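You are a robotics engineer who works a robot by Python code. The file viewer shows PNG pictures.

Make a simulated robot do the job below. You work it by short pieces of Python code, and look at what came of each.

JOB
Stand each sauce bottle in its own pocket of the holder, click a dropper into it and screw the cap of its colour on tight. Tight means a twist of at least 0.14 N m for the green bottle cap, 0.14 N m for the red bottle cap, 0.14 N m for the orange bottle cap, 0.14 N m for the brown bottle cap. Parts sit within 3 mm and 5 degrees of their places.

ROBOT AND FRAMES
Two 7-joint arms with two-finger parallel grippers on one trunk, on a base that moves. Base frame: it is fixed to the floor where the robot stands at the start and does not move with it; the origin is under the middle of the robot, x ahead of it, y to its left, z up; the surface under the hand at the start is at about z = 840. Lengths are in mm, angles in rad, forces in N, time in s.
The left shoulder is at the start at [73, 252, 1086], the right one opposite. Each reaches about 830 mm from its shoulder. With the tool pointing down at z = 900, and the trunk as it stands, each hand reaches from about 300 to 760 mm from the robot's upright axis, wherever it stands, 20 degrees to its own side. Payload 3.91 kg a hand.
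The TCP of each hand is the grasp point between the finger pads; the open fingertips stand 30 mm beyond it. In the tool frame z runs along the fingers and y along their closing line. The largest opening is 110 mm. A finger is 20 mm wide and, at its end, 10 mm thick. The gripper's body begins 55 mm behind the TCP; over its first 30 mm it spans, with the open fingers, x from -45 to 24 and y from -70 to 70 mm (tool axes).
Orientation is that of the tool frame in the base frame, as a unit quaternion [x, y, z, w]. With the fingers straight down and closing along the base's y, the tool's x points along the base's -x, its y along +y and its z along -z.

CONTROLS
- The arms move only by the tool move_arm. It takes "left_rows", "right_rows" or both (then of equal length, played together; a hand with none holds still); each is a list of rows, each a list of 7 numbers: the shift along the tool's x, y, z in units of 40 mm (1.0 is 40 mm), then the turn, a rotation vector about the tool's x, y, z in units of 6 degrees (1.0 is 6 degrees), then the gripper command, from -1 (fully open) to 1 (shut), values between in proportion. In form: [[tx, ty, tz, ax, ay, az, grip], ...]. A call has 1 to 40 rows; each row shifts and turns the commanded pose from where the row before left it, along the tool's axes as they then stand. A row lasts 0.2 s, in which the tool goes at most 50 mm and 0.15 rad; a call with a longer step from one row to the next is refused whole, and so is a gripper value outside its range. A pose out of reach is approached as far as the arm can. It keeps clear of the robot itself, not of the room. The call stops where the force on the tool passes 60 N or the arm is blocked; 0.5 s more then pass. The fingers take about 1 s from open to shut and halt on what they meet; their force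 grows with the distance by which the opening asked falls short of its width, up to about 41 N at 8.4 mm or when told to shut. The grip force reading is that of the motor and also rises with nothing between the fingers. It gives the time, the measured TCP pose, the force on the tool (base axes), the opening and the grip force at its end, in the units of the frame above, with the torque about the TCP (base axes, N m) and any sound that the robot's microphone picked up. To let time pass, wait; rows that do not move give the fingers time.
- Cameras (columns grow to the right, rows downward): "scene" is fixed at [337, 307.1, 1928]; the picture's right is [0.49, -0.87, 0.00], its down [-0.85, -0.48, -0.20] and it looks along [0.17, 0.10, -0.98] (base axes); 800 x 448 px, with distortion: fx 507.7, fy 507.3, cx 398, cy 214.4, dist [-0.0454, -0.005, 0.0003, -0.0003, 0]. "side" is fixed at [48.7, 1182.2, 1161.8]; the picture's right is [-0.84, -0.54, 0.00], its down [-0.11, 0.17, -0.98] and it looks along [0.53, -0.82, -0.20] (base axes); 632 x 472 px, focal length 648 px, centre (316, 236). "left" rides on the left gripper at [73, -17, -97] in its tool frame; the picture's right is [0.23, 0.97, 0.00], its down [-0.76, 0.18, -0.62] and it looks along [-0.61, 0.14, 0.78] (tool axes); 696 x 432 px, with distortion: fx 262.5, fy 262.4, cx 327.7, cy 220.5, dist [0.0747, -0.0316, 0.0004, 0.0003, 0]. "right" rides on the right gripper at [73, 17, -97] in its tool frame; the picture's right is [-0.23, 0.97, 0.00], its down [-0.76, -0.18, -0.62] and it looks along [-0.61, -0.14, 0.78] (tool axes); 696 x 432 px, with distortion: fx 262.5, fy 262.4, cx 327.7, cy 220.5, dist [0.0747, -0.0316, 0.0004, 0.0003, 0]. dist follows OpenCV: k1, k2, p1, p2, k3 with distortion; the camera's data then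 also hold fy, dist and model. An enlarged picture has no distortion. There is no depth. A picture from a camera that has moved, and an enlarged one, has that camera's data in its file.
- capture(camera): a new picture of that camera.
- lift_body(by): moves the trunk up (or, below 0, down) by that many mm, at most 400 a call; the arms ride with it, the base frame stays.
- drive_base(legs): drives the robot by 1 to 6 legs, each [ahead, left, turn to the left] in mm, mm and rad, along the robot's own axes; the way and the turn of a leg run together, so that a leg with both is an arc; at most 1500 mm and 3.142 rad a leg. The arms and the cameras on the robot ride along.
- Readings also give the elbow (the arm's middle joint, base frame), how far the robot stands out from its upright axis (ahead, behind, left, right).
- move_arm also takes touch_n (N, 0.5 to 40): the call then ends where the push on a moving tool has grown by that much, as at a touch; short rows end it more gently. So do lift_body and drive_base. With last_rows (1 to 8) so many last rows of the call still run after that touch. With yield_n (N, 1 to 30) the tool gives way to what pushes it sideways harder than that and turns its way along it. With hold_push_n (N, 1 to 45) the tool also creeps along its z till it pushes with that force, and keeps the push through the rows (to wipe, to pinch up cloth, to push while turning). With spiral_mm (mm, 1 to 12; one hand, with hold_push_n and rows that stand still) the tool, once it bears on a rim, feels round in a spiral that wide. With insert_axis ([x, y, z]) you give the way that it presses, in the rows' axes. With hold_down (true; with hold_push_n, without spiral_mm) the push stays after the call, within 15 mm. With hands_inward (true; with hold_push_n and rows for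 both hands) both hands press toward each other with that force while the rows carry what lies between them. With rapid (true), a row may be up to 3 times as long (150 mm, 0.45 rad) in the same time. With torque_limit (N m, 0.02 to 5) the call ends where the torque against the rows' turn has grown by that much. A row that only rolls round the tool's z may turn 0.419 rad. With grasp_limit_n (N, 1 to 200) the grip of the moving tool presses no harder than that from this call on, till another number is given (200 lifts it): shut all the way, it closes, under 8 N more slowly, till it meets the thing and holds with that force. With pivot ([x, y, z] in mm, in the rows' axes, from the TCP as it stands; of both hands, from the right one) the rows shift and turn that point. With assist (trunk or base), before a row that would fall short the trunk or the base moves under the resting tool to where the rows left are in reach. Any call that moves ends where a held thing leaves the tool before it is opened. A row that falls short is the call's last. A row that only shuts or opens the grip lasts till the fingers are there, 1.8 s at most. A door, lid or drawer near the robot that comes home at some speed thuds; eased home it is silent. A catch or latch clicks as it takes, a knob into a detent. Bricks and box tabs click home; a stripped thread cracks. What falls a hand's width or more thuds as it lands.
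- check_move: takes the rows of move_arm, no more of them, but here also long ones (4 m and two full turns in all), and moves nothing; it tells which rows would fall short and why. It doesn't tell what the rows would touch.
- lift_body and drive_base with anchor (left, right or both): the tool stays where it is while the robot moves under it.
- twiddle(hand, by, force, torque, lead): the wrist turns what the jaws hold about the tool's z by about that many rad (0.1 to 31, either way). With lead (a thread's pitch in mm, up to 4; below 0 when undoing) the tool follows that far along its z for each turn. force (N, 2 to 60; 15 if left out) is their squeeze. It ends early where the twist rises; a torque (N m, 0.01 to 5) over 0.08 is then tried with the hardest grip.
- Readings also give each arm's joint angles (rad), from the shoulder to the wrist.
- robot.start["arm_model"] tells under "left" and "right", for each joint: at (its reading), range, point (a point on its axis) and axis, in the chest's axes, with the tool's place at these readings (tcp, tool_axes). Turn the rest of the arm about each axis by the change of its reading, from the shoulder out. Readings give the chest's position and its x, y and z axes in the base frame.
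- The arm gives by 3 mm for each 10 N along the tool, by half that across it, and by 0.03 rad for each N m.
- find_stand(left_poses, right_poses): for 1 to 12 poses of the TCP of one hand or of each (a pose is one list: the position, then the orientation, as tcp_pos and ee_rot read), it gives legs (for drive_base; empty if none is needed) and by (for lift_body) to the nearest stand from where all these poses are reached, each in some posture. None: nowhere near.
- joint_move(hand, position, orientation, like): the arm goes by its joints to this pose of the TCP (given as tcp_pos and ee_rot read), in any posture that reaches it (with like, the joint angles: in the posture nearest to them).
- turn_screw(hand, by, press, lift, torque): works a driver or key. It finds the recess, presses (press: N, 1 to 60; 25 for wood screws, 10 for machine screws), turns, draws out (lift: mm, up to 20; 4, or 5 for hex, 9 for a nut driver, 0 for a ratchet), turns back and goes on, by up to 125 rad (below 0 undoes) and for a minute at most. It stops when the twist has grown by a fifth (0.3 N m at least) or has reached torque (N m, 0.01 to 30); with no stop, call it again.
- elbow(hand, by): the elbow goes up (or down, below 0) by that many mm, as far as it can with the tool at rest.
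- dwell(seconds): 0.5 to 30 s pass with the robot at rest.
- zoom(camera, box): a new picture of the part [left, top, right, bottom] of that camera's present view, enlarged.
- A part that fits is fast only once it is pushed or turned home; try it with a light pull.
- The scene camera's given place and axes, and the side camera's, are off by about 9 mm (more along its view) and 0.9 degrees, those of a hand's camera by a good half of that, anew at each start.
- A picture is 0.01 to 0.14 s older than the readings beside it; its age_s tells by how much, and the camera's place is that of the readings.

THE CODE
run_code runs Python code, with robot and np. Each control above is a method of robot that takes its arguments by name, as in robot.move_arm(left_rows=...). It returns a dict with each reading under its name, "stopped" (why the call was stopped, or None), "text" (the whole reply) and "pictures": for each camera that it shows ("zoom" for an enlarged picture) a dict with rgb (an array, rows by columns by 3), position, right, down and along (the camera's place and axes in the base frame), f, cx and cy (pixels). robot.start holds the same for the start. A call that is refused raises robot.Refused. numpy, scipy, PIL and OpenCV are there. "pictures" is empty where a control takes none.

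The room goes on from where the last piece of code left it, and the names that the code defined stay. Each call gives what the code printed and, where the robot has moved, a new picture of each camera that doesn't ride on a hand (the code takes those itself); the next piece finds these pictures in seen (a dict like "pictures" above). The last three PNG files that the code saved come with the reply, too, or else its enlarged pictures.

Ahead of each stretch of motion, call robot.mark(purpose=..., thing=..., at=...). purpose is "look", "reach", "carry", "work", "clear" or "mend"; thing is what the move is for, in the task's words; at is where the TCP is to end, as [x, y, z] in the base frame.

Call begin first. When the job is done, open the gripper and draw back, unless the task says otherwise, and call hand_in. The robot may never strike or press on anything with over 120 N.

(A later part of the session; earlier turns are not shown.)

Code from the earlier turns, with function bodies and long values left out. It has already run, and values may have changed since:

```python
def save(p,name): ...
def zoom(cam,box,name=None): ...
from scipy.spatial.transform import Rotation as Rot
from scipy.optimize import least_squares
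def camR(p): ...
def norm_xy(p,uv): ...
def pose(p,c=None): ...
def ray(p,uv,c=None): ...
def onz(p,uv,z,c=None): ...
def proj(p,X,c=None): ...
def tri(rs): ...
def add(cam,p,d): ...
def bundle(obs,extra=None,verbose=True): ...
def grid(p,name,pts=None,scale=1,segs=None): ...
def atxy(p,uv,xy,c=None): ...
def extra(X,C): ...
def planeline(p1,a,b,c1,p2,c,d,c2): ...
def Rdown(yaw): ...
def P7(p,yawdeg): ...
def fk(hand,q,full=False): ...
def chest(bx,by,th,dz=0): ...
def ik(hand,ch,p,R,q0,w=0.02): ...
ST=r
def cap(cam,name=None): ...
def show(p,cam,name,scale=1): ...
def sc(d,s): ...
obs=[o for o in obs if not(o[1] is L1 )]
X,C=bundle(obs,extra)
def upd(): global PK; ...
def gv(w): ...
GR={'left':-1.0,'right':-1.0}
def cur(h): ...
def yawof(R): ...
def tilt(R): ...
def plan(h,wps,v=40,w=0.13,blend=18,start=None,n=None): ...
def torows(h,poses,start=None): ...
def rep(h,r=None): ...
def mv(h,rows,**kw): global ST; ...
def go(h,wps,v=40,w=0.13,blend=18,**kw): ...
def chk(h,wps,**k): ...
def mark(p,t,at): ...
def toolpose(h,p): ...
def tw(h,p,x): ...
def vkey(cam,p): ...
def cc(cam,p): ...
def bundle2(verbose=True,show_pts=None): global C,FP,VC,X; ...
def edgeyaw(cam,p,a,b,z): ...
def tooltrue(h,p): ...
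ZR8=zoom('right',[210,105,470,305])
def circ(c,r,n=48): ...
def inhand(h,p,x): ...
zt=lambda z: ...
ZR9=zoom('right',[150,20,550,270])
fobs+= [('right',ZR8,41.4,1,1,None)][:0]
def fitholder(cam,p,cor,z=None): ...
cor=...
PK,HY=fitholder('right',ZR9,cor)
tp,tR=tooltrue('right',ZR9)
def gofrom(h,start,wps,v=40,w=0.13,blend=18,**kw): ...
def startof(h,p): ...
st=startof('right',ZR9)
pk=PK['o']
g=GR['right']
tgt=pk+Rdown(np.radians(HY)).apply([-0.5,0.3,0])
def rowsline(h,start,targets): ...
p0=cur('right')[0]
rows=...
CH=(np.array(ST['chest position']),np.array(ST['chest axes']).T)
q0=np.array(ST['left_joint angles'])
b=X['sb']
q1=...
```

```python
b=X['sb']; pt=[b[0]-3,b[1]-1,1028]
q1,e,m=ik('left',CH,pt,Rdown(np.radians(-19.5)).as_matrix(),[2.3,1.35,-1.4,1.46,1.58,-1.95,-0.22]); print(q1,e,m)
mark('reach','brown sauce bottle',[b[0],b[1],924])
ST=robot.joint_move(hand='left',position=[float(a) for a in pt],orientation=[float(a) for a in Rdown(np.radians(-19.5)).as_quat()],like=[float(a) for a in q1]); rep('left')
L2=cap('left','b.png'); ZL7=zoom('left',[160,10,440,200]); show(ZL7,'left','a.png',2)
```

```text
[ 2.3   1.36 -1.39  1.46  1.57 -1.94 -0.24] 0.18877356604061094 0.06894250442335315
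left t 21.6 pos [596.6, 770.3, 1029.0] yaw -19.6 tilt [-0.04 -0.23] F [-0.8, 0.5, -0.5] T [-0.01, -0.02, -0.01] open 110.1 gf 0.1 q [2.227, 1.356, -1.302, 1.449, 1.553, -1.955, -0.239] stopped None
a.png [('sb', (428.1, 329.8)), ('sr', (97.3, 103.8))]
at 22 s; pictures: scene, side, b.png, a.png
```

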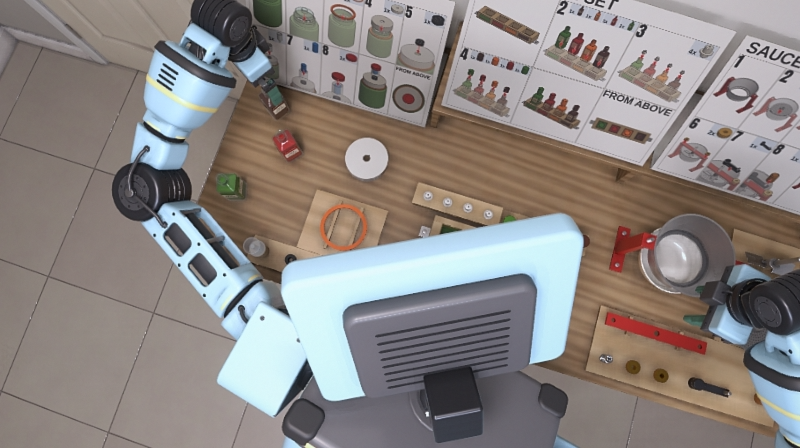

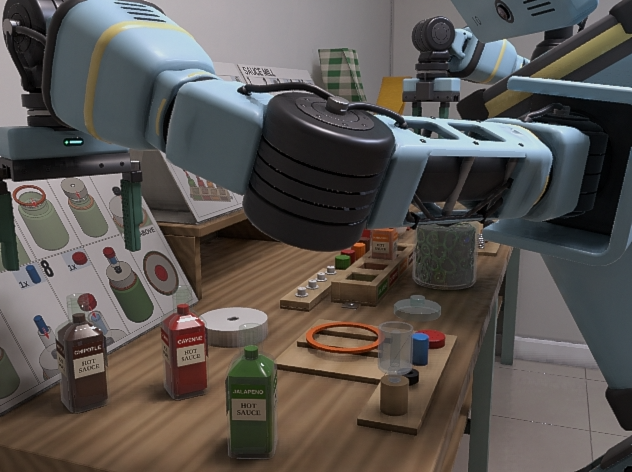

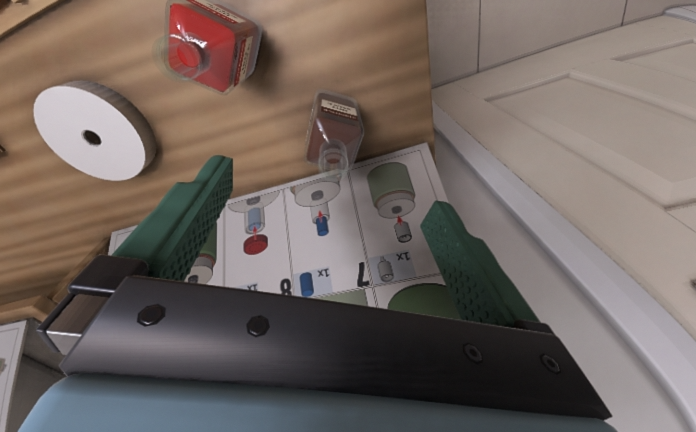

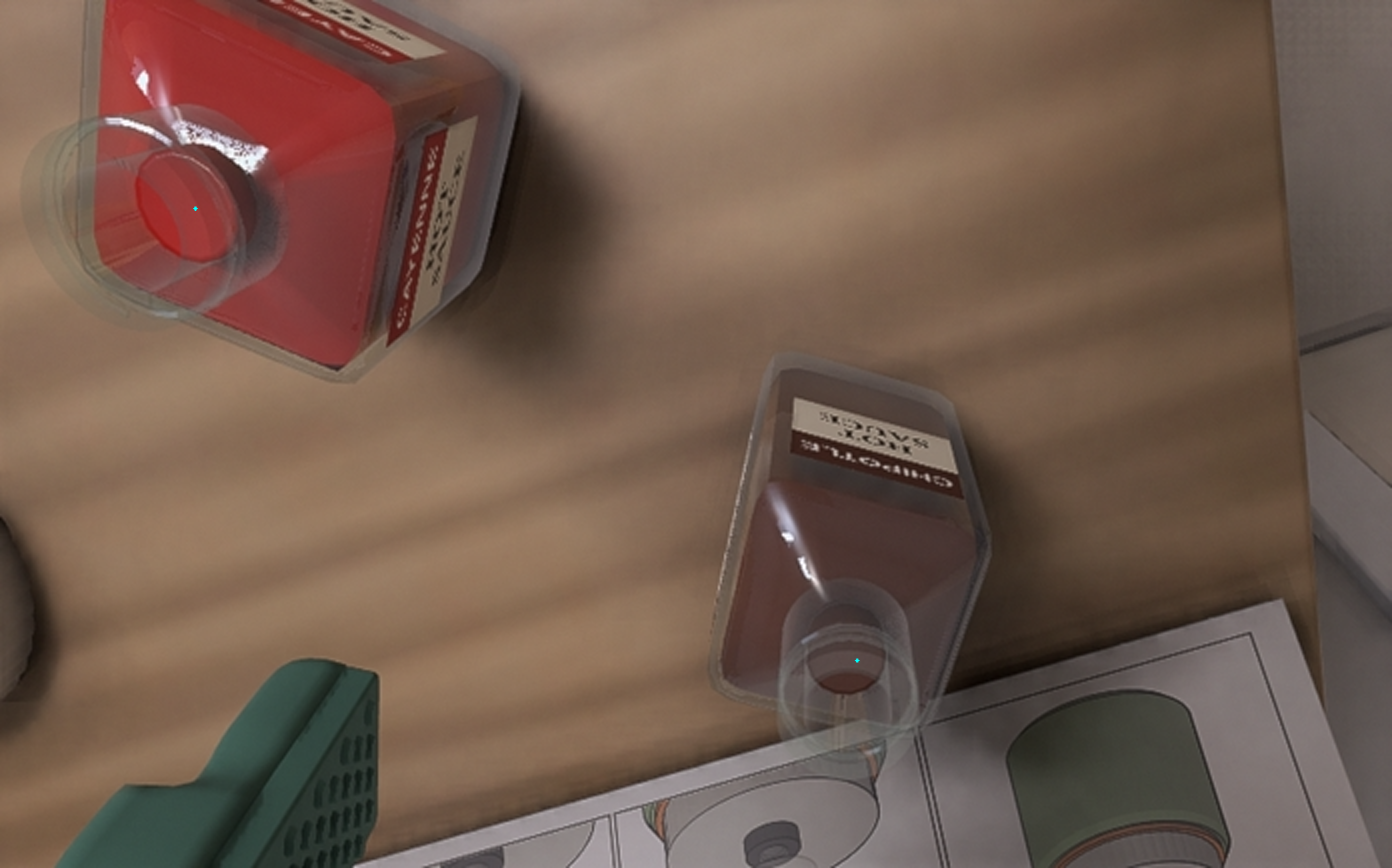

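```python
add('left',ZL7,sc(dict(sr=(186,206),sb=(846,659)),2)); add('left',L2,dict(lid=(92,137)))
bundle2(show_pts=['sr','sb','sg','so','lid','hFR'])
s2=lambda u:(np.array(u)+.5)/2-.5
print('brown',edgeyaw('left',ZL7,s2((794,398)),s2((948,437)),880),edgeyaw('left',ZL7,s2((790,451)),s2((963,498)),910),edgeyaw('left',ZL7,s2((754,510)),s2((721,665)),917))
print('red',edgeyaw('left',ZL7,s2((426,134)),s2((386,346)),910),edgeyaw('left',ZL7,s2((476,117)),s2((438,305)),880),edgeyaw('left',ZL7,s2((105,277)),s2((335,369)),917))
st=startof('left',ZL7); print(st[0],ST['left_tcp_pos'])
```

```text
scene [-2.53  5.95  0.25] [0.02 0.01 0.22]
side [-0.31  0.63  3.8 ] [-0.53  0.5   0.28]
left [-4.56 -7.42 -3.24] [-0.33  0.14 -0.15]
right [-3.25  0.05  8.74] [-0.01  0.09  0.18]
finger [ 9.77  1.19 29.66] cost 72.45447281909273 361
left [ 327.5  443.3 1279.6] [-0.25  0.31 -0.03] [-0.01  0.01  0.07]
left [ 464.3  641.7 1279.5] [-0.4   0.13  0.37] [-0.09 -0.01 -0.15]
left [ 522.2  778.9 1125. ] [ 0.35  0.11 -0.14] [-0.01 -0.   -0.  ]
right [ 356.4   76.2 1228.9] [-0.51  0.04 -0.82] [ 0.    0.03 -0.04]
right [ 477.7  155.1 1074.7] [-0.18  0.17  0.65] [-0.04 -0.04 -0.04]
right [ 491.3  272.5 1230.5] [ 0.53 -0.18 -0.13] [ 0.04  0.07 -0.02]
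right [ 679.3   86.  1097.7] [ 0.78 -0.75  0.06] [0.04 0.02 0.01]
sr [528.93 690.97 938.44] [('sc', 2.6), ('si', 1.0), ('le', 0.2), ('le', 0.2)]
sb [599.79 769.69 938.47] [('sc', 0.5), ('si', 0.2), ('le', 1.3), ('le', 0.8)]
sg [392.6  746.76 938.4 ] [('sc', 0.7), ('si', 0.2), ('le', 1.0)]
so [741.79 119.97 938.43] [('sc', 0.5), ('si', 1.4), ('ri', 0.6), ('ri', 1.4)]
lid [592.23 532.16 864.36] [('sc', 1.0), ('si', 0.6), ('le', 0.4), ('le', 0.9), ('ri', 0.9), ('le', 1.3)]
hFR [612.57  47.12 875.05] [('sc', 0.9), ('le', 2.1), ('ri', 0.5), ('si', 3.0), ('ri', 0.6), ('ri', 0.4)]
fing res [[0.3, 0.6], [0.6, -0.8], [0.2, 0.4], [0.0, 0.1], [-0.4, 1.6], [-1.0, -0.5], [-0.4, -1.5], [0.0, -1.0], [-0.3, -0.4], [-0.3, 1.0], [0.9, -0.9]]
brown 70.55170580370293 69.25822580432369 69.93100185390531
red 60.81046382765888 61.17359030278378 61.820964037904595
[ 596.2   770.68 1027.8 ] [596.6, 770.3, 1029.0]
at 22 s; pictures: none, as the robot has not moved
```

```python
b=X['sb']; yb=-20.0
gofrom('left',st,[([b[0],b[1],1000],yb,gv(58)),([b[0],b[1],926],yb,gv(58))],v=22,blend=6)
mv('left',[[0,0,0,0,0,0,gv(28)]])
def bottle_overlay(h,p,name,ztcp,dx=0,dy=0):
    zt=lambda z: ztcp-z
    grid(p,name,scale=2,segs=[inhand(h,p,circ([dx,dy,zt(959)],10.3)),inhand(h,p,circ([dx,dy,zt(938.5)],6.3)),inhand(h,p,[[21.3+dx,dy+y,zt(z)] for y,z in((-15,879.3),(15,879.3),(15,899.6),(-15,899.6),(-15,879.3))])])
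ZL8=zoom('left',[215,110,475,310]); tp,tR=tooltrue('left',ZL8); print(tp); bottle_overlay('left',ZL8,'a.png',tp[2])
```

```text
left t 23.5 pos [600.6, 768.9, 925.6] yaw -20.0 tilt [0.47 0.03] F [0.0, -0.5, -1.2] T [0.02, 0.02, 0.01] open 58.2 gf 0.0 q [2.007, 1.417, -1.358, 1.531, 1.55, -1.674, -0.232] stopped None
    ["left joints allow a turn about the tool's z of: [2.618, -3.142]"]
left t 24.0 pos [601.1, 768.7, 926.4] yaw -20.0 tilt [0.47 0.03] F [-0.1, 0.5, 0.3] T [-0.05, 0.02, 0.03] open 41.6 gf 40.9 q [2.009, 1.417, -1.358, 1.531, 1.55, -1.677, -0.232] stopped None
    ["left joints allow a turn about the tool's z of: [2.618, -3.142]"]
[600.75 769.17 926.7 ]
at 24 s; pictures: scene, side, a.png
```

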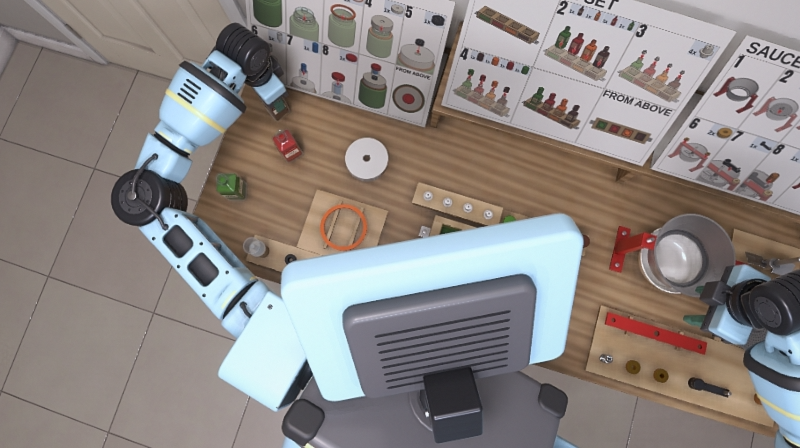

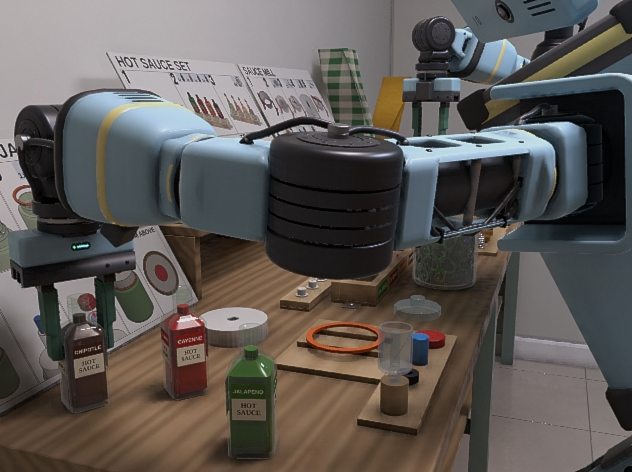

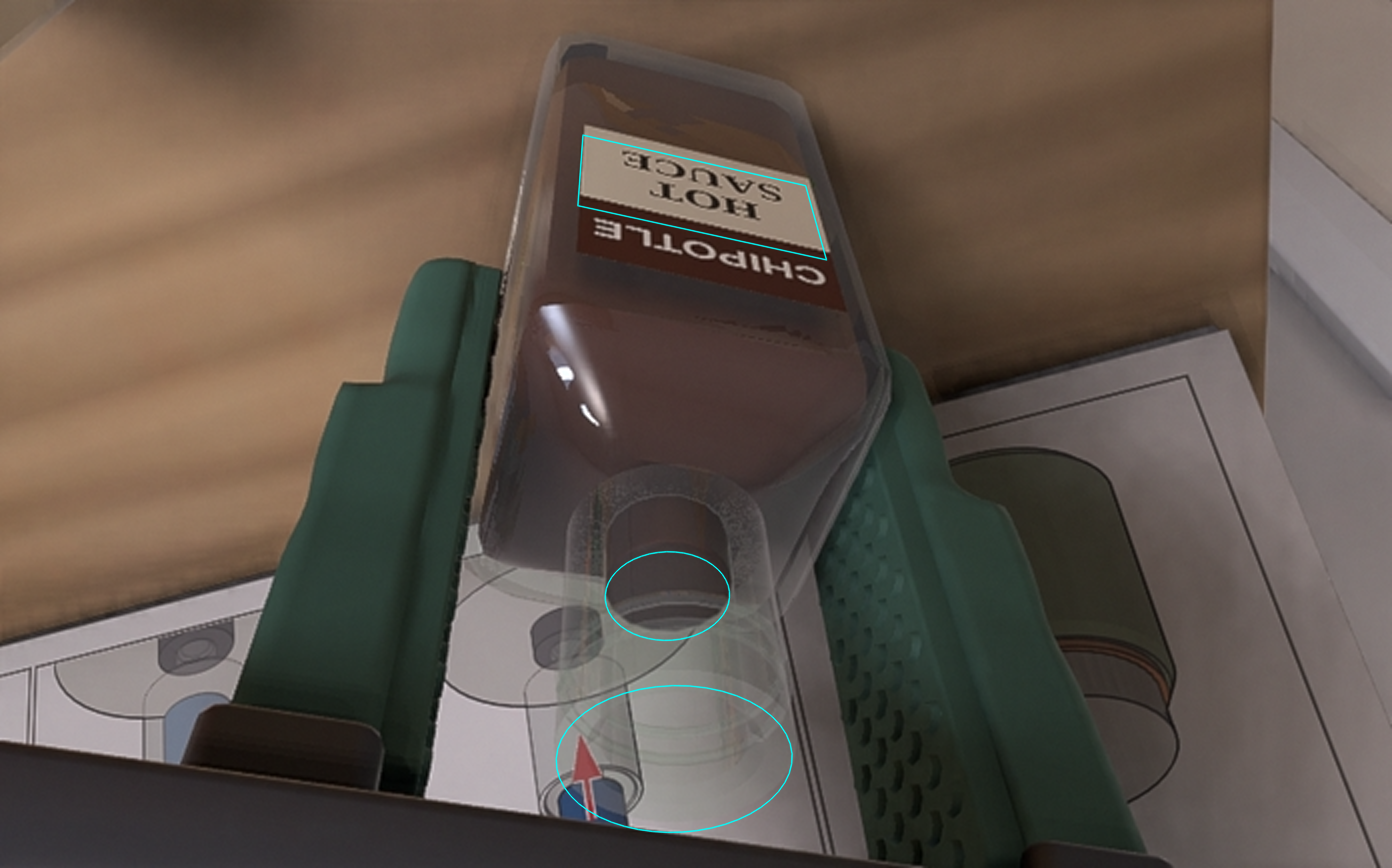

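```python
g=GR['left']; pk=PK['b']; p0=cur('left')[0]
W=[([p0[0]+1,p0[1]-2,1012],-20,g),([612,600,1052],-8,g),([590,260,1074],8,g),([pk[0]+2,pk[1]+8,1076],HY,g),([pk[0],pk[1],1030],HY,g),([pk[0],pk[1],978],HY,g)]
ps=plan('left',W,v=44,blend=14); print(len(ps)); print([np.round(p[0]).tolist() for p in ps[-12:]])
rows=torows('left',ps); t=robot.check_move(left_rows=rows)['text']; print(t)
if 'every row' in t:
    mark('carry','brown sauce bottle',[pk[0],pk[1],932]); mv('left',rows)
    L3=cap('left','b.png'); ZL9=zoom('left',[160,40,520,265]); show(ZL9,'left','a.png',2)
```

```text
26
[[596.0, 345.0, 1068.0], [593.0, 306.0, 1071.0], [590.0, 268.0, 1073.0], [587.0, 229.0, 1074.0], [582.0, 190.0, 1075.0], [578.0, 151.0, 1075.0], [574.0, 112.0, 1075.0], [571.0, 87.0, 1060.0], [570.0, 82.0, 1029.0], [569.0, 81.0, 1005.0], [569.0, 81.0, 988.0], [569.0, 81.0, 978.0]]
every row is in reach
left t 29.6 pos [567.9, 81.3, 975.2] yaw 11.8 tilt [-0.15  0.33] F [0.0, 0.7, -2.2] T [-0.02, 0.02, 0.0] open 41.6 gf 40.9 q [2.374, -0.099, -1.62, 1.436, 1.841, -1.539, 1.738] stopped None
    ["left joints allow a turn about the tool's z of: [4.712, -1.396]"]
a.png [('bFL', (368.5, 261.6)), ('bFR', (267.6, 240.9)), ('bNL', (403.3, 163.0)), ('bNR', (290.2, 135.3)), ('cb', (177.1, 324.5)), ('cg', (495.5, 371.3)), ('co', (292.4, 338.1)), ('cr', (407.4, 362.0)), ('d3', (639.9, 402.2)), ('d4', (566.1, 387.1)), ('hFR', (215.8, 259.9)), ('hNR', (237.7, 81.7))]
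at 30 s; pictures: scene, side, b.png, a.png
```

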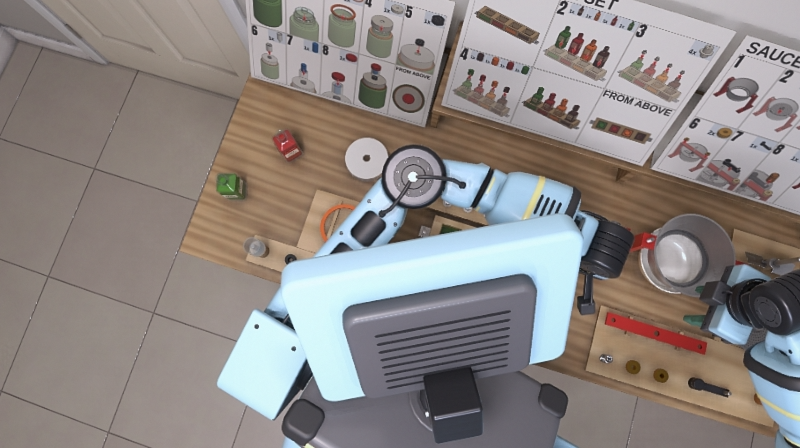

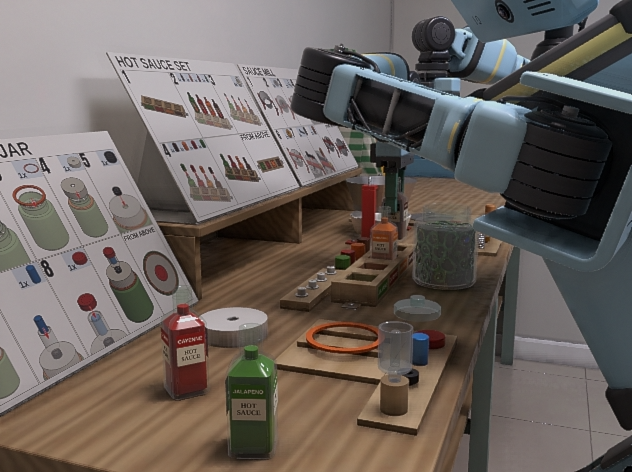

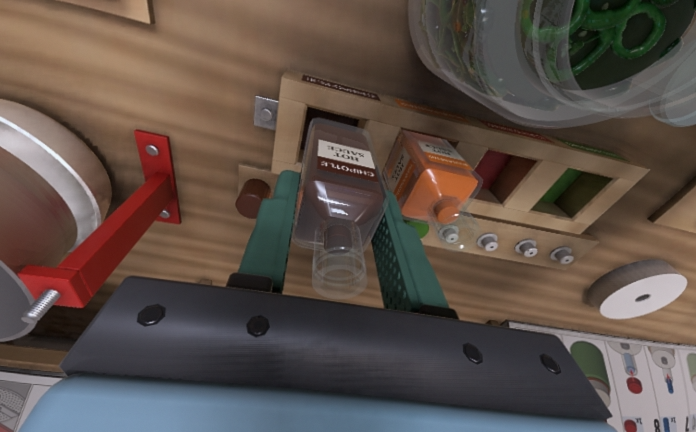

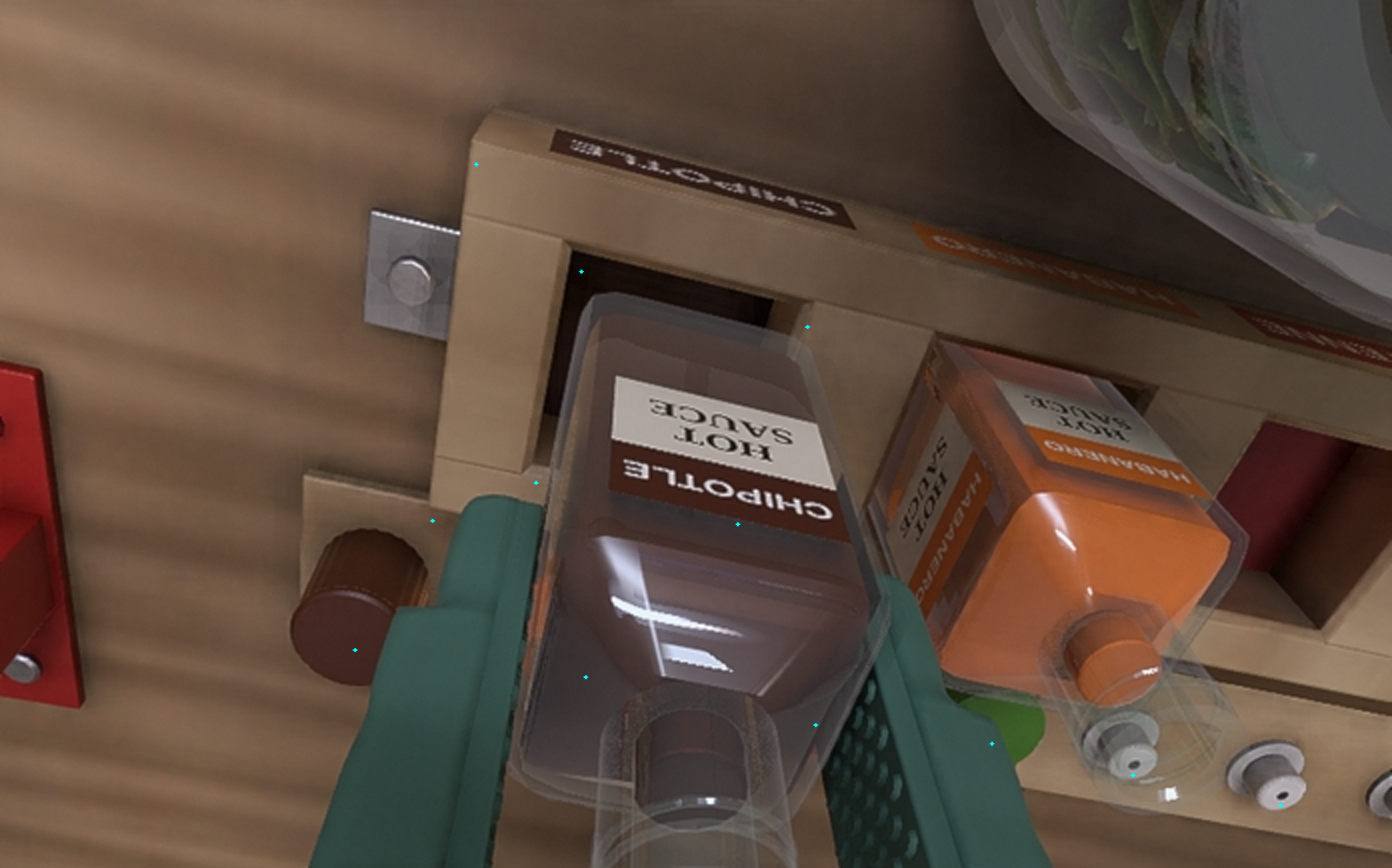

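```python
ZL10=zoom('left',[440,130,696,320]); show(ZL10,'left','a.png',2)
R4=cap('right','b.png'); S5=zoom('side',[330,190,450,310],'c.png')
```

```text
a.png [('cg', (1.9, 236.1)), ('d1', (334.7, 301.2)), ('d2', (257.6, 285.6)), ('d3', (172.6, 272.7)), ('d4', (85.3, 254.8)), ('gFL', (346.1, 212.3)), ('gFR', (255.7, 192.9)), ('gNL', (439.9, 122.2)), ('gNR', (343.5, 97.2)), ('hFL', (361.0, 244.0)), ('hNL', (515.4, 103.9)), ('lid', (500.5, 383.0)), ('tab', (401.3, 144.9))]
at 30 s; pictures: a.png, b.png, c.png
```

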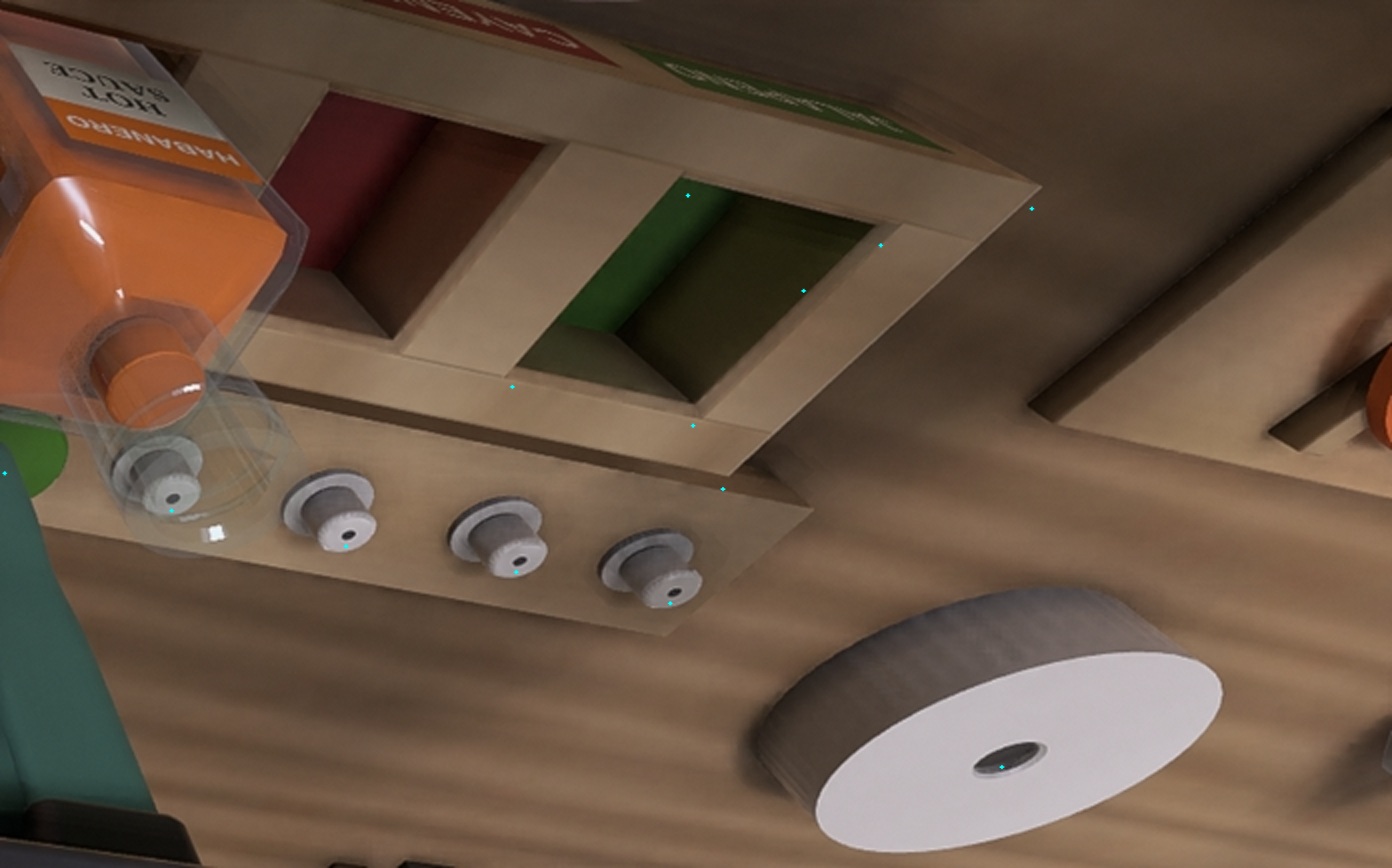

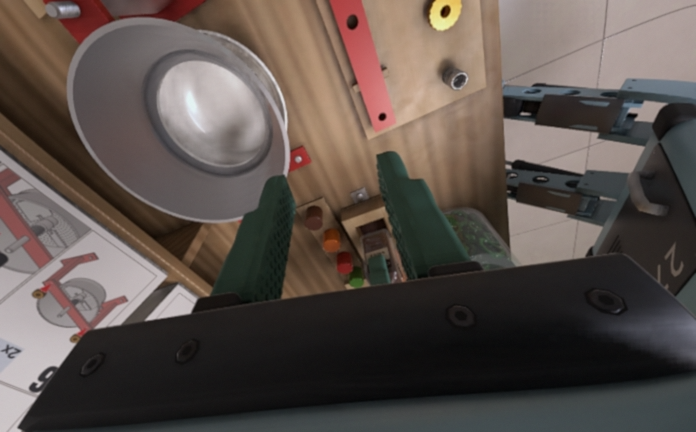

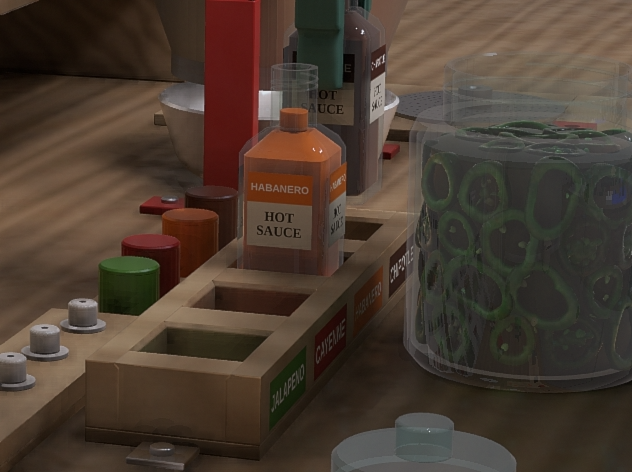

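```python
ZR10=zoom('right',[280,175,440,285]); show(ZR10,'right','a.png',2)
add('left',ZL9,sc(dict(hNR=(473,141),cb=(350,637),tab2=(409,283)),2))
add('left',ZL10,sc(dict(d4=(172,498),d3=(348,535),d2=(519,561),d1=(674,592),hFL=(730,475),hNL=(1041,186),lid=(1009,758)),2))
# pocket corners were picked at mixed heights of the chamfer: drop them
obs=[o for o in obs if not(len(o[2])==3 and o[2][0] in'gb' and o[2][1] in'FN')]
def extra(X,C):
    r=[]
    for g in (['sg','sr','sb','so'],['d1','d2','d3','d4'],['cg','cr','co','cb'],['hFL','hNL','hFR','hNR']):
        z=np.array([X[k][2] for k in g]); r+=list((z-z.mean())/0.3)
    return r
bundle2()
```

```text
a.png [('bFL', (374.0, 284.9)), ('bFR', (334.5, 211.8)), ('bNL', (478.3, 252.5)), ('bNR', (445.3, 175.3)), ('cb', (171.5, 194.8)), ('cg', (339.7, 427.3)), ('co', (241.6, 283.8)), ('cr', (293.2, 371.2)), ('hFR', (280.9, 187.7)), ('hNR', (463.3, 121.8))]
scene [-1.89  4.66 -1.2 ] [-0.09 -0.02  0.24]
side [-0.18  0.63  2.8 ] [-0.55  0.53  0.28]
left [-4.41 -7.13 -2.99] [-0.21  0.1  -0.12]
right [-3.07  0.24  8.83] [0.08 0.02 0.18]
finger [ 9.75  1.15 29.69] cost 51.39327833036862 311
left [ 327.5  443.3 1279.6] [-0.16  0.17 -0.14] [0.   0.02 0.07]
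left [ 464.3  641.7 1279.5] [-0.39  0.14  0.51] [-0.1   0.01 -0.2 ]
left [ 498.5   48.6 1072.2] [0.14 2.03 0.8 ] [-0.05 -0.02  0.04]
left [ 522.2  778.9 1125. ] [ 0.3   0.03 -0.17] [ 0.   -0.   -0.01]
right [ 356.4   76.2 1228.9] [-0.52 -0.01 -0.82] [ 0.    0.01 -0.06]
right [ 477.7  155.1 1074.7] [-0.4  -0.07  0.44] [-0.01 -0.09 -0.02]
right [ 491.3  272.5 1230.5] [ 0.29 -0.15 -0.3 ] [ 0.04  0.04 -0.02]
right [ 679.3   86.  1097.7] [ 0.39 -1.32 -0.08] [0.05 0.04 0.02]
cb [653.23  40.3  873.92] [('sc', 1.9), ('le', 1.1), ('ri', 0.9), ('si', 0.6), ('ri', 0.3), ('ri', 0.6), ('le', 0.3)]
cg [614.   194.77 873.95] [('sc', 1.3), ('le', 0.7), ('ri', 0.1), ('si', 0.9), ('ri', 1.9)]
co [637.61  92.63 874.07] [('sc', 0.9), ('le', 2.1), ('ri', 0.8), ('si', 0.6), ('ri', 0.7)]
cr [627.5  150.6  874.02] [('sc', 0.6), ('le', 1.9), ('ri', 3.0), ('si', 0.7), ('ri', 0.5)]
d1 [584.13 374.3  867.71] [('sc', 0.3), ('le', 3.0), ('ri', 2.4), ('si', 0.6), ('ri', 0.4), ('ri', 0.7), ('le', 0.7), ('le', 0.2)]
d2 [592.38 330.43 867.72] [('sc', 0.1), ('ri', 2.0), ('si', 0.1), ('ri', 0.5), ('ri', 0.2), ('le', 0.4), ('le', 0.4)]
d3 [603.06 286.48 867.82] [('sc', 0.5), ('si', 0.8), ('ri', 0.1), ('ri', 0.5), ('le', 0.4), ('ri', 0.7), ('le', 0.4)]
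d4 [611.28 241.22 867.84] [('sc', 0.3), ('le', 1.1), ('si', 0.6), ('ri', 0.2), ('ri', 1.0), ('le', 0.5), ('ri', 0.5), ('le', 0.2)]
hFL [551.41 339.73 874.78] [('sc', 1.6), ('le', 0.7), ('ri', 2.7), ('si', 0.4), ('ri', 0.9), ('le', 0.8), ('le', 0.6)]
hFR [611.92  46.5  874.87] [('sc', 0.6), ('le', 1.4), ('ri', 0.7), ('si', 2.9), ('ri', 0.4), ('ri', 0.4)]
hNL [481.46 324.87 874.71] [('le', 2.0), ('si', 1.0), ('le', 1.0)]
hNR [542.08  32.25 874.75] [('le', 0.9), ('ri', 0.4), ('ri', 0.2), ('ri', 0.6), ('le', 0.8)]
lid [591.88 531.91 863.99] [('sc', 1.1), ('si', 0.6), ('le', 0.3), ('le', 0.6), ('ri', 0.6), ('le', 1.3), ('le', 0.1)]
sb [599.66 769.64 938.18] [('sc', 0.8), ('si', 0.3), ('le', 1.0), ('le', 0.8)]
sg [392.21 746.77 938.12] [('sc', 0.6), ('si', 0.3), ('le', 1.0)]
so [741.36 119.24 938.15] [('sc', 0.5), ('si', 1.3), ('ri', 0.8), ('ri', 2.1)]
sr [528.77 690.89 938.15] [('sc', 2.3), ('si', 1.1), ('le', 0.2), ('le', 0.1)]
tab [513.59 343.83 845.6 ] [('sc', 0.6), ('le', 0.7), ('si', 0.5), ('ri', 0.5)]
fing res [[0.0, 0.6], [0.8, -0.6], [0.4, 0.5], [-0.1, 0.0], [-0.4, 1.5], [-0.5, -0.2], [-0.1, -1.3], [-0.7, -1.1], [-0.8, -0.4], [0.0, 0.6], [1.4, -1.0]]
at 30 s; pictures: a.png
```

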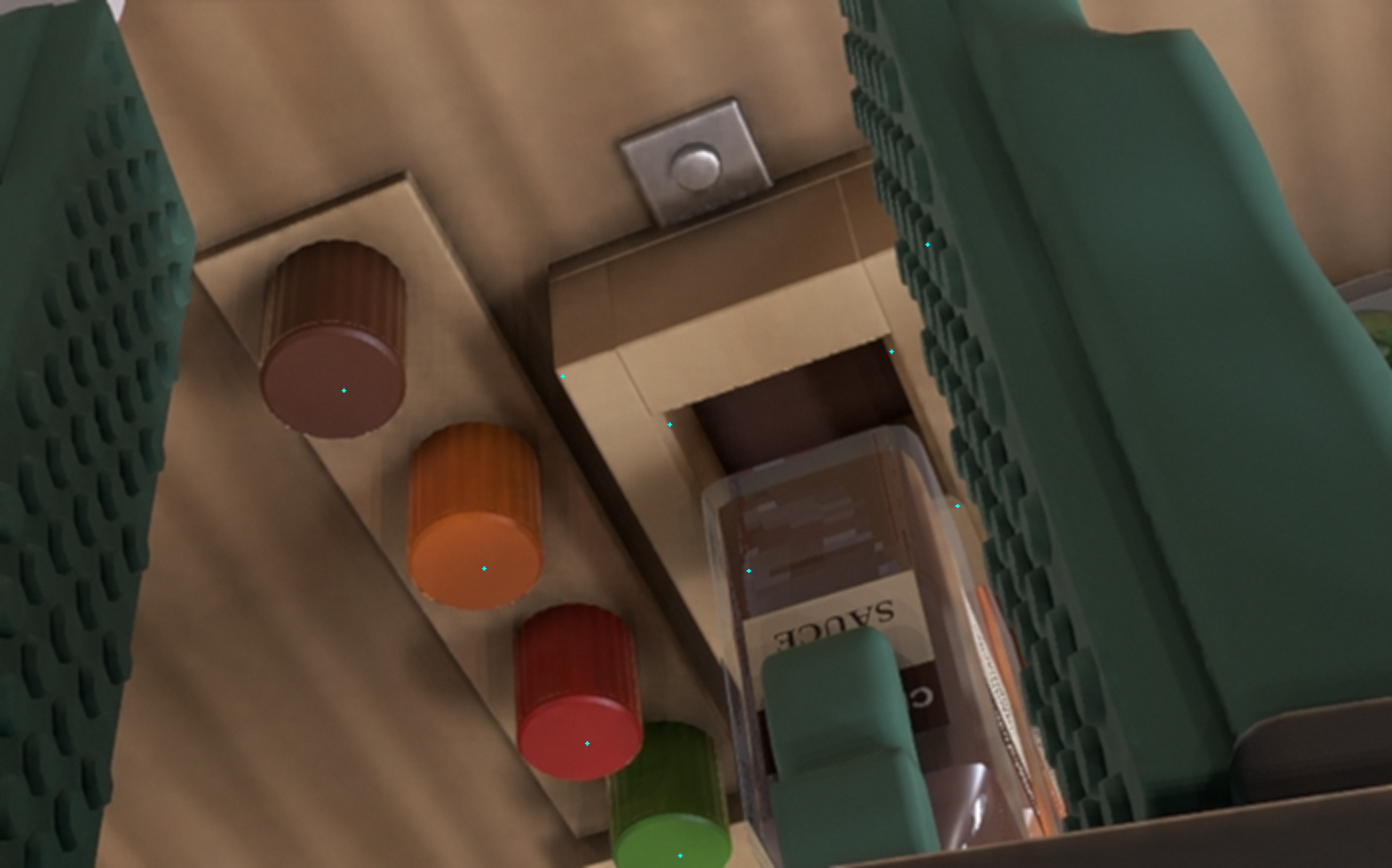

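```python
add('right',ZR10,sc(dict(cb=(333,382),co=(475,561),cr=(580,738),hFR=(557,372),tab2=(698,167)),2))
bundle2(show_pts=['cb','co','cr','hFR','hNR','tab2','d4'])
cor=sc(dict(bNR=(562,238),bFR=(523,471),bNL=(813,300),oNR=(936,333),oNL=(1158,388)),2)
_=fitholder('left',ZL9,cor)
cor2=sc(dict(rNR=(329,87),rNL=(572,143),rFL=(401,353),gNR=(684,173),gNL=(903,224),gFL=(705,418),gFR=(505,375)),2)
_=fitholder('left',ZL10,cor2)
cor=sc(dict(bNR=(163,374),bFR=(262,567),bNL=(372,319),oNR=(492,289),oNL=(731,231),rNR=(863,196),rNL=(1130,128),rFL=(1108,384),rFR=(877,433),gNR=(1274,92),gFR=(1233,360)),2)
PK,HY=fitholder('right',ZR9,cor); print(PK)
tp,tR=tooltrue('left',ZL9); print(tp,yawof(Rot.from_matrix(tR)),tilt(Rot.from_matrix(tR)))
def sq(c,yaw,a): 
    return np.array(c)+Rot.from_euler('z',yaw,degrees=True).apply([[a,a,0],[a,-a,0],[-a,-a,0],[-a,a,0],[a,a,0]])
foot=tp+tR@[1.3,0,89]; print('foot',foot)
lbl=lambda pts: tp+np.array(pts)@tR.T
sg=lambda p,c:[proj(p,sq(PK['b'],HY,23.8),c),proj(p,sq(foot,HY,21),c),proj(p,lbl([[1.1+x,-21.3,926.7-z] for x,z in((-15,879.3),(15,879.3),(15,899.6),(-15,899.6),(-15,879.3))]),c),proj(p,lbl([[22.3,y,926.7-z] for y,z in((-15,879.3),(15,879.3),(15,899.6),(-15,899.6),(-15,879.3))]),c)]
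grid(ZR10,'a.png',scale=2,segs=sg(ZR10,cc('right',ZR10))); grid(ZL9,'b.png',scale=2,segs=sg(ZL9,cc('left',ZL9)))
```

```text
scene [-2.41  4.32 -1.15] [-0.09  0.02  0.2 ]
side [0.3  0.74 2.78] [-0.56  0.48  0.29]
left [-4.42 -7.21 -2.67] [-0.23  0.1  -0.13]
right [-3.18  0.01  9.18] [0.01 0.07 0.16]
finger [ 9.73  1.02 29.68] cost 53.636500413855785 329
left [ 327.5  443.3 1279.6] [-0.16  0.17 -0.12] [-0.    0.03  0.05]
left [ 464.3  641.7 1279.5] [-0.37  0.13  0.54] [-0.1   0.02 -0.21]
left [ 498.5   48.6 1072.2] [-0.03  2.15  0.64] [-0.05 -0.06  0.04]
left [ 522.2  778.9 1125. ] [ 0.38  0.02 -0.17] [ 0.    0.   -0.01]
right [ 356.4   76.2 1228.9] [-0.67 -0.01 -0.8 ] [ 0.   -0.01 -0.05]
right [ 477.7  155.1 1074.7] [-0.44  0.02  0.51] [-0.02 -0.1  -0.02]
right [ 491.3  272.5 1230.5] [ 0.34 -0.14 -0.37] [ 0.04  0.03 -0.02]
right [ 573.7 -204.9 1184.6] [0.32 0.08 0.12] [-0.02  0.1  -0.02]
right [ 679.3   86.  1097.7] [ 0.21 -1.06 -0.01] [0.04 0.01 0.01]
cb [654.2   40.06 873.32] [('sc', 1.7), ('le', 1.3), ('ri', 0.9), ('si', 0.5), ('ri', 0.4), ('ri', 0.6), ('le', 0.4), ('ri', 0.6)]
co [638.55  92.39 873.48] [('sc', 1.2), ('le', 2.1), ('ri', 1.1), ('si', 0.5), ('ri', 0.5), ('ri', 0.5)]
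cr [628.23 150.61 873.5 ] [('sc', 0.6), ('le', 2.1), ('ri', 2.9), ('si', 0.6), ('ri', 0.4), ('ri', 0.3)]
hFR [612.56  46.49 874.53] [('sc', 0.7), ('le', 1.4), ('ri', 0.6), ('si', 2.8), ('ri', 0.4), ('ri', 0.5), ('ri', 0.3)]
hNR [542.66  32.14 874.36] [('le', 1.0), ('ri', 0.5), ('ri', 0.3), ('ri', 0.5), ('le', 1.5)]
tab2 [579.98  26.92 845.85] [('le', 0.9), ('ri', 0.8)]
d4 [611.81 241.29 867.48] [('sc', 0.2), ('le', 1.1), ('si', 0.6), ('ri', 0.3), ('ri', 0.9), ('le', 0.5), ('ri', 0.5), ('le', 0.2)]
fing res [[-0.2, 0.8], [1.1, -0.8], [0.6, 0.3], [0.1, 0.2], [-0.3, 1.7], [-1.0, -0.5], [-0.5, -1.5], [-0.5, -1.2], [-0.7, -0.4], [0.1, 0.7], [1.4, -0.9]]
holder [547.16 185.53] 11.469489573228515 [72.01 23.56] res 0.31876785534169727
holder [547.34 185.76] 11.923483177764991 [71.75 23.7 ] res 0.5973143806732537
holder [547.2  186.13] 11.682233445622261 [71.99 23.74] res 0.9806182136504873
{'g': array([525.34, 291.87, 874.53]), 'r': array([539.92, 221.37, 874.53]), 'o': array([554.49, 150.88, 874.53]), 'b': array([569.07,  80.38, 874.53])}
[568.13  81.77 976.12] 11.88866774570764 [-0.12  0.38]
foot [566.66  82.1  887.12]
at 30 s; pictures: a.png, b.png
```

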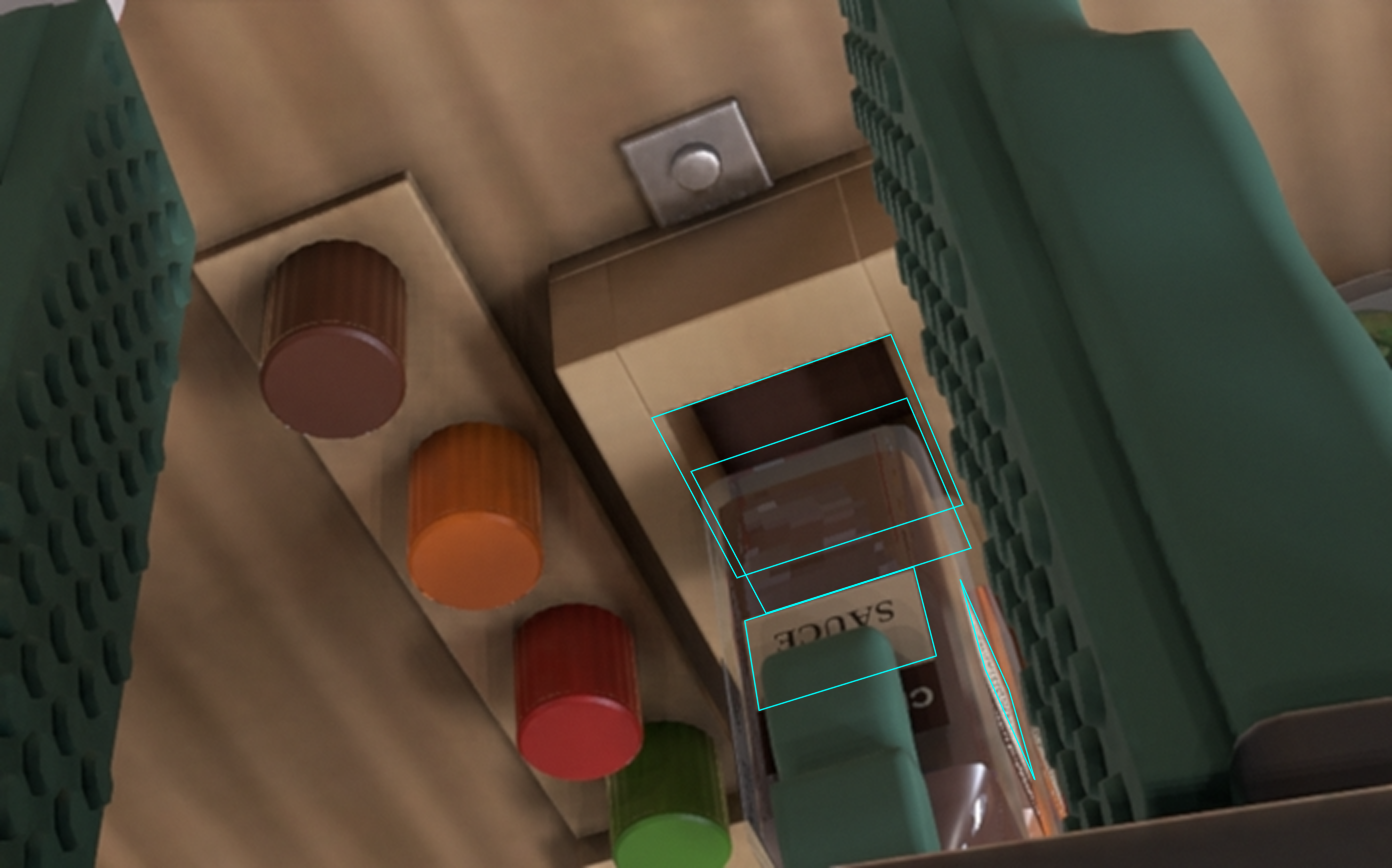

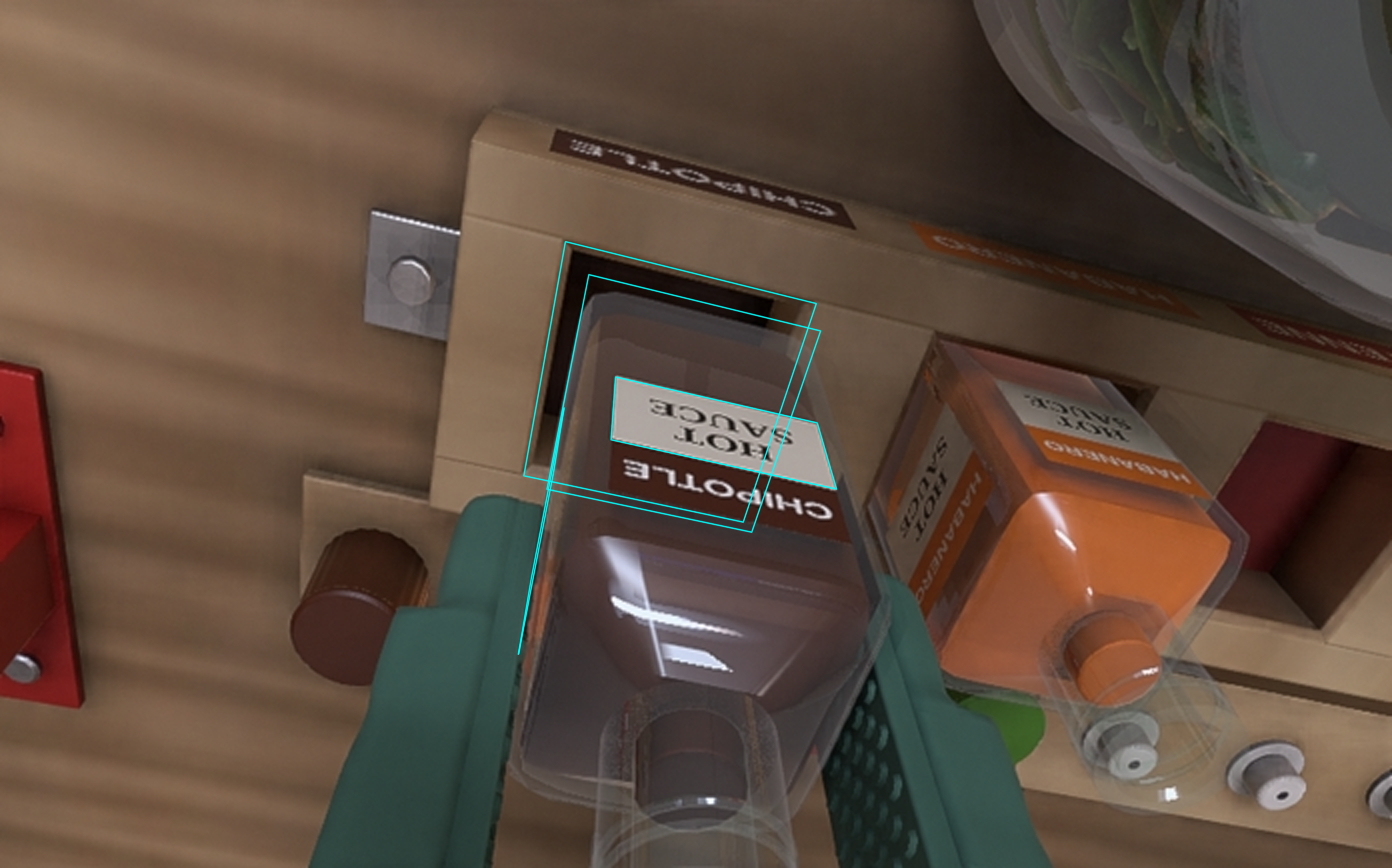

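```python
def lower_bottle(h,p,pk,off,zend=921):
    st=startof(h,p); g=GR[h]
    tgt=pk-Rdown(np.radians(HY)).apply([off[0],off[1],0]); z0=st[0][2]
    zs=[z0-2,z0-5]+list(np.arange(z0-10,zend-1,-5))
    return mv(h,rowsline(h,st,[([tgt[0],tgt[1],z],HY,g) for z in zs]),touch_n=8)
lower_bottle('left',ZL9,PK['b'],[1.2,0])
S5=zoom('side',[330,190,450,310],'a.png'); _=zoom('right',[280,175,440,285],'b.png')
```

```text
left t 32.5 pos [570.9, 79.8, 933.1] yaw 11.3 tilt [ 0.24 -0.09] F [0.0, 1.0, -0.5] T [0.04, -0.05, -0.03] open 41.6 gf 41.2 q [2.297, -0.101, -1.663, 1.454, 1.768, -1.484, 1.744] stopped stopped in row 12 (left hand): the force on the tool changed by as much as was asked; the commanded pose now lies on the row's line, as far along as the tool got
    ["left joints allow a turn about the tool's z of: [4.712, -1.222]", "stopped in row 12 (left hand): the force on the tool changed by as much as was asked; the commanded pose now lies on the row's line, as far along as the tool got"]
at 33 s; pictures: scene, side, a.png, b.png
```

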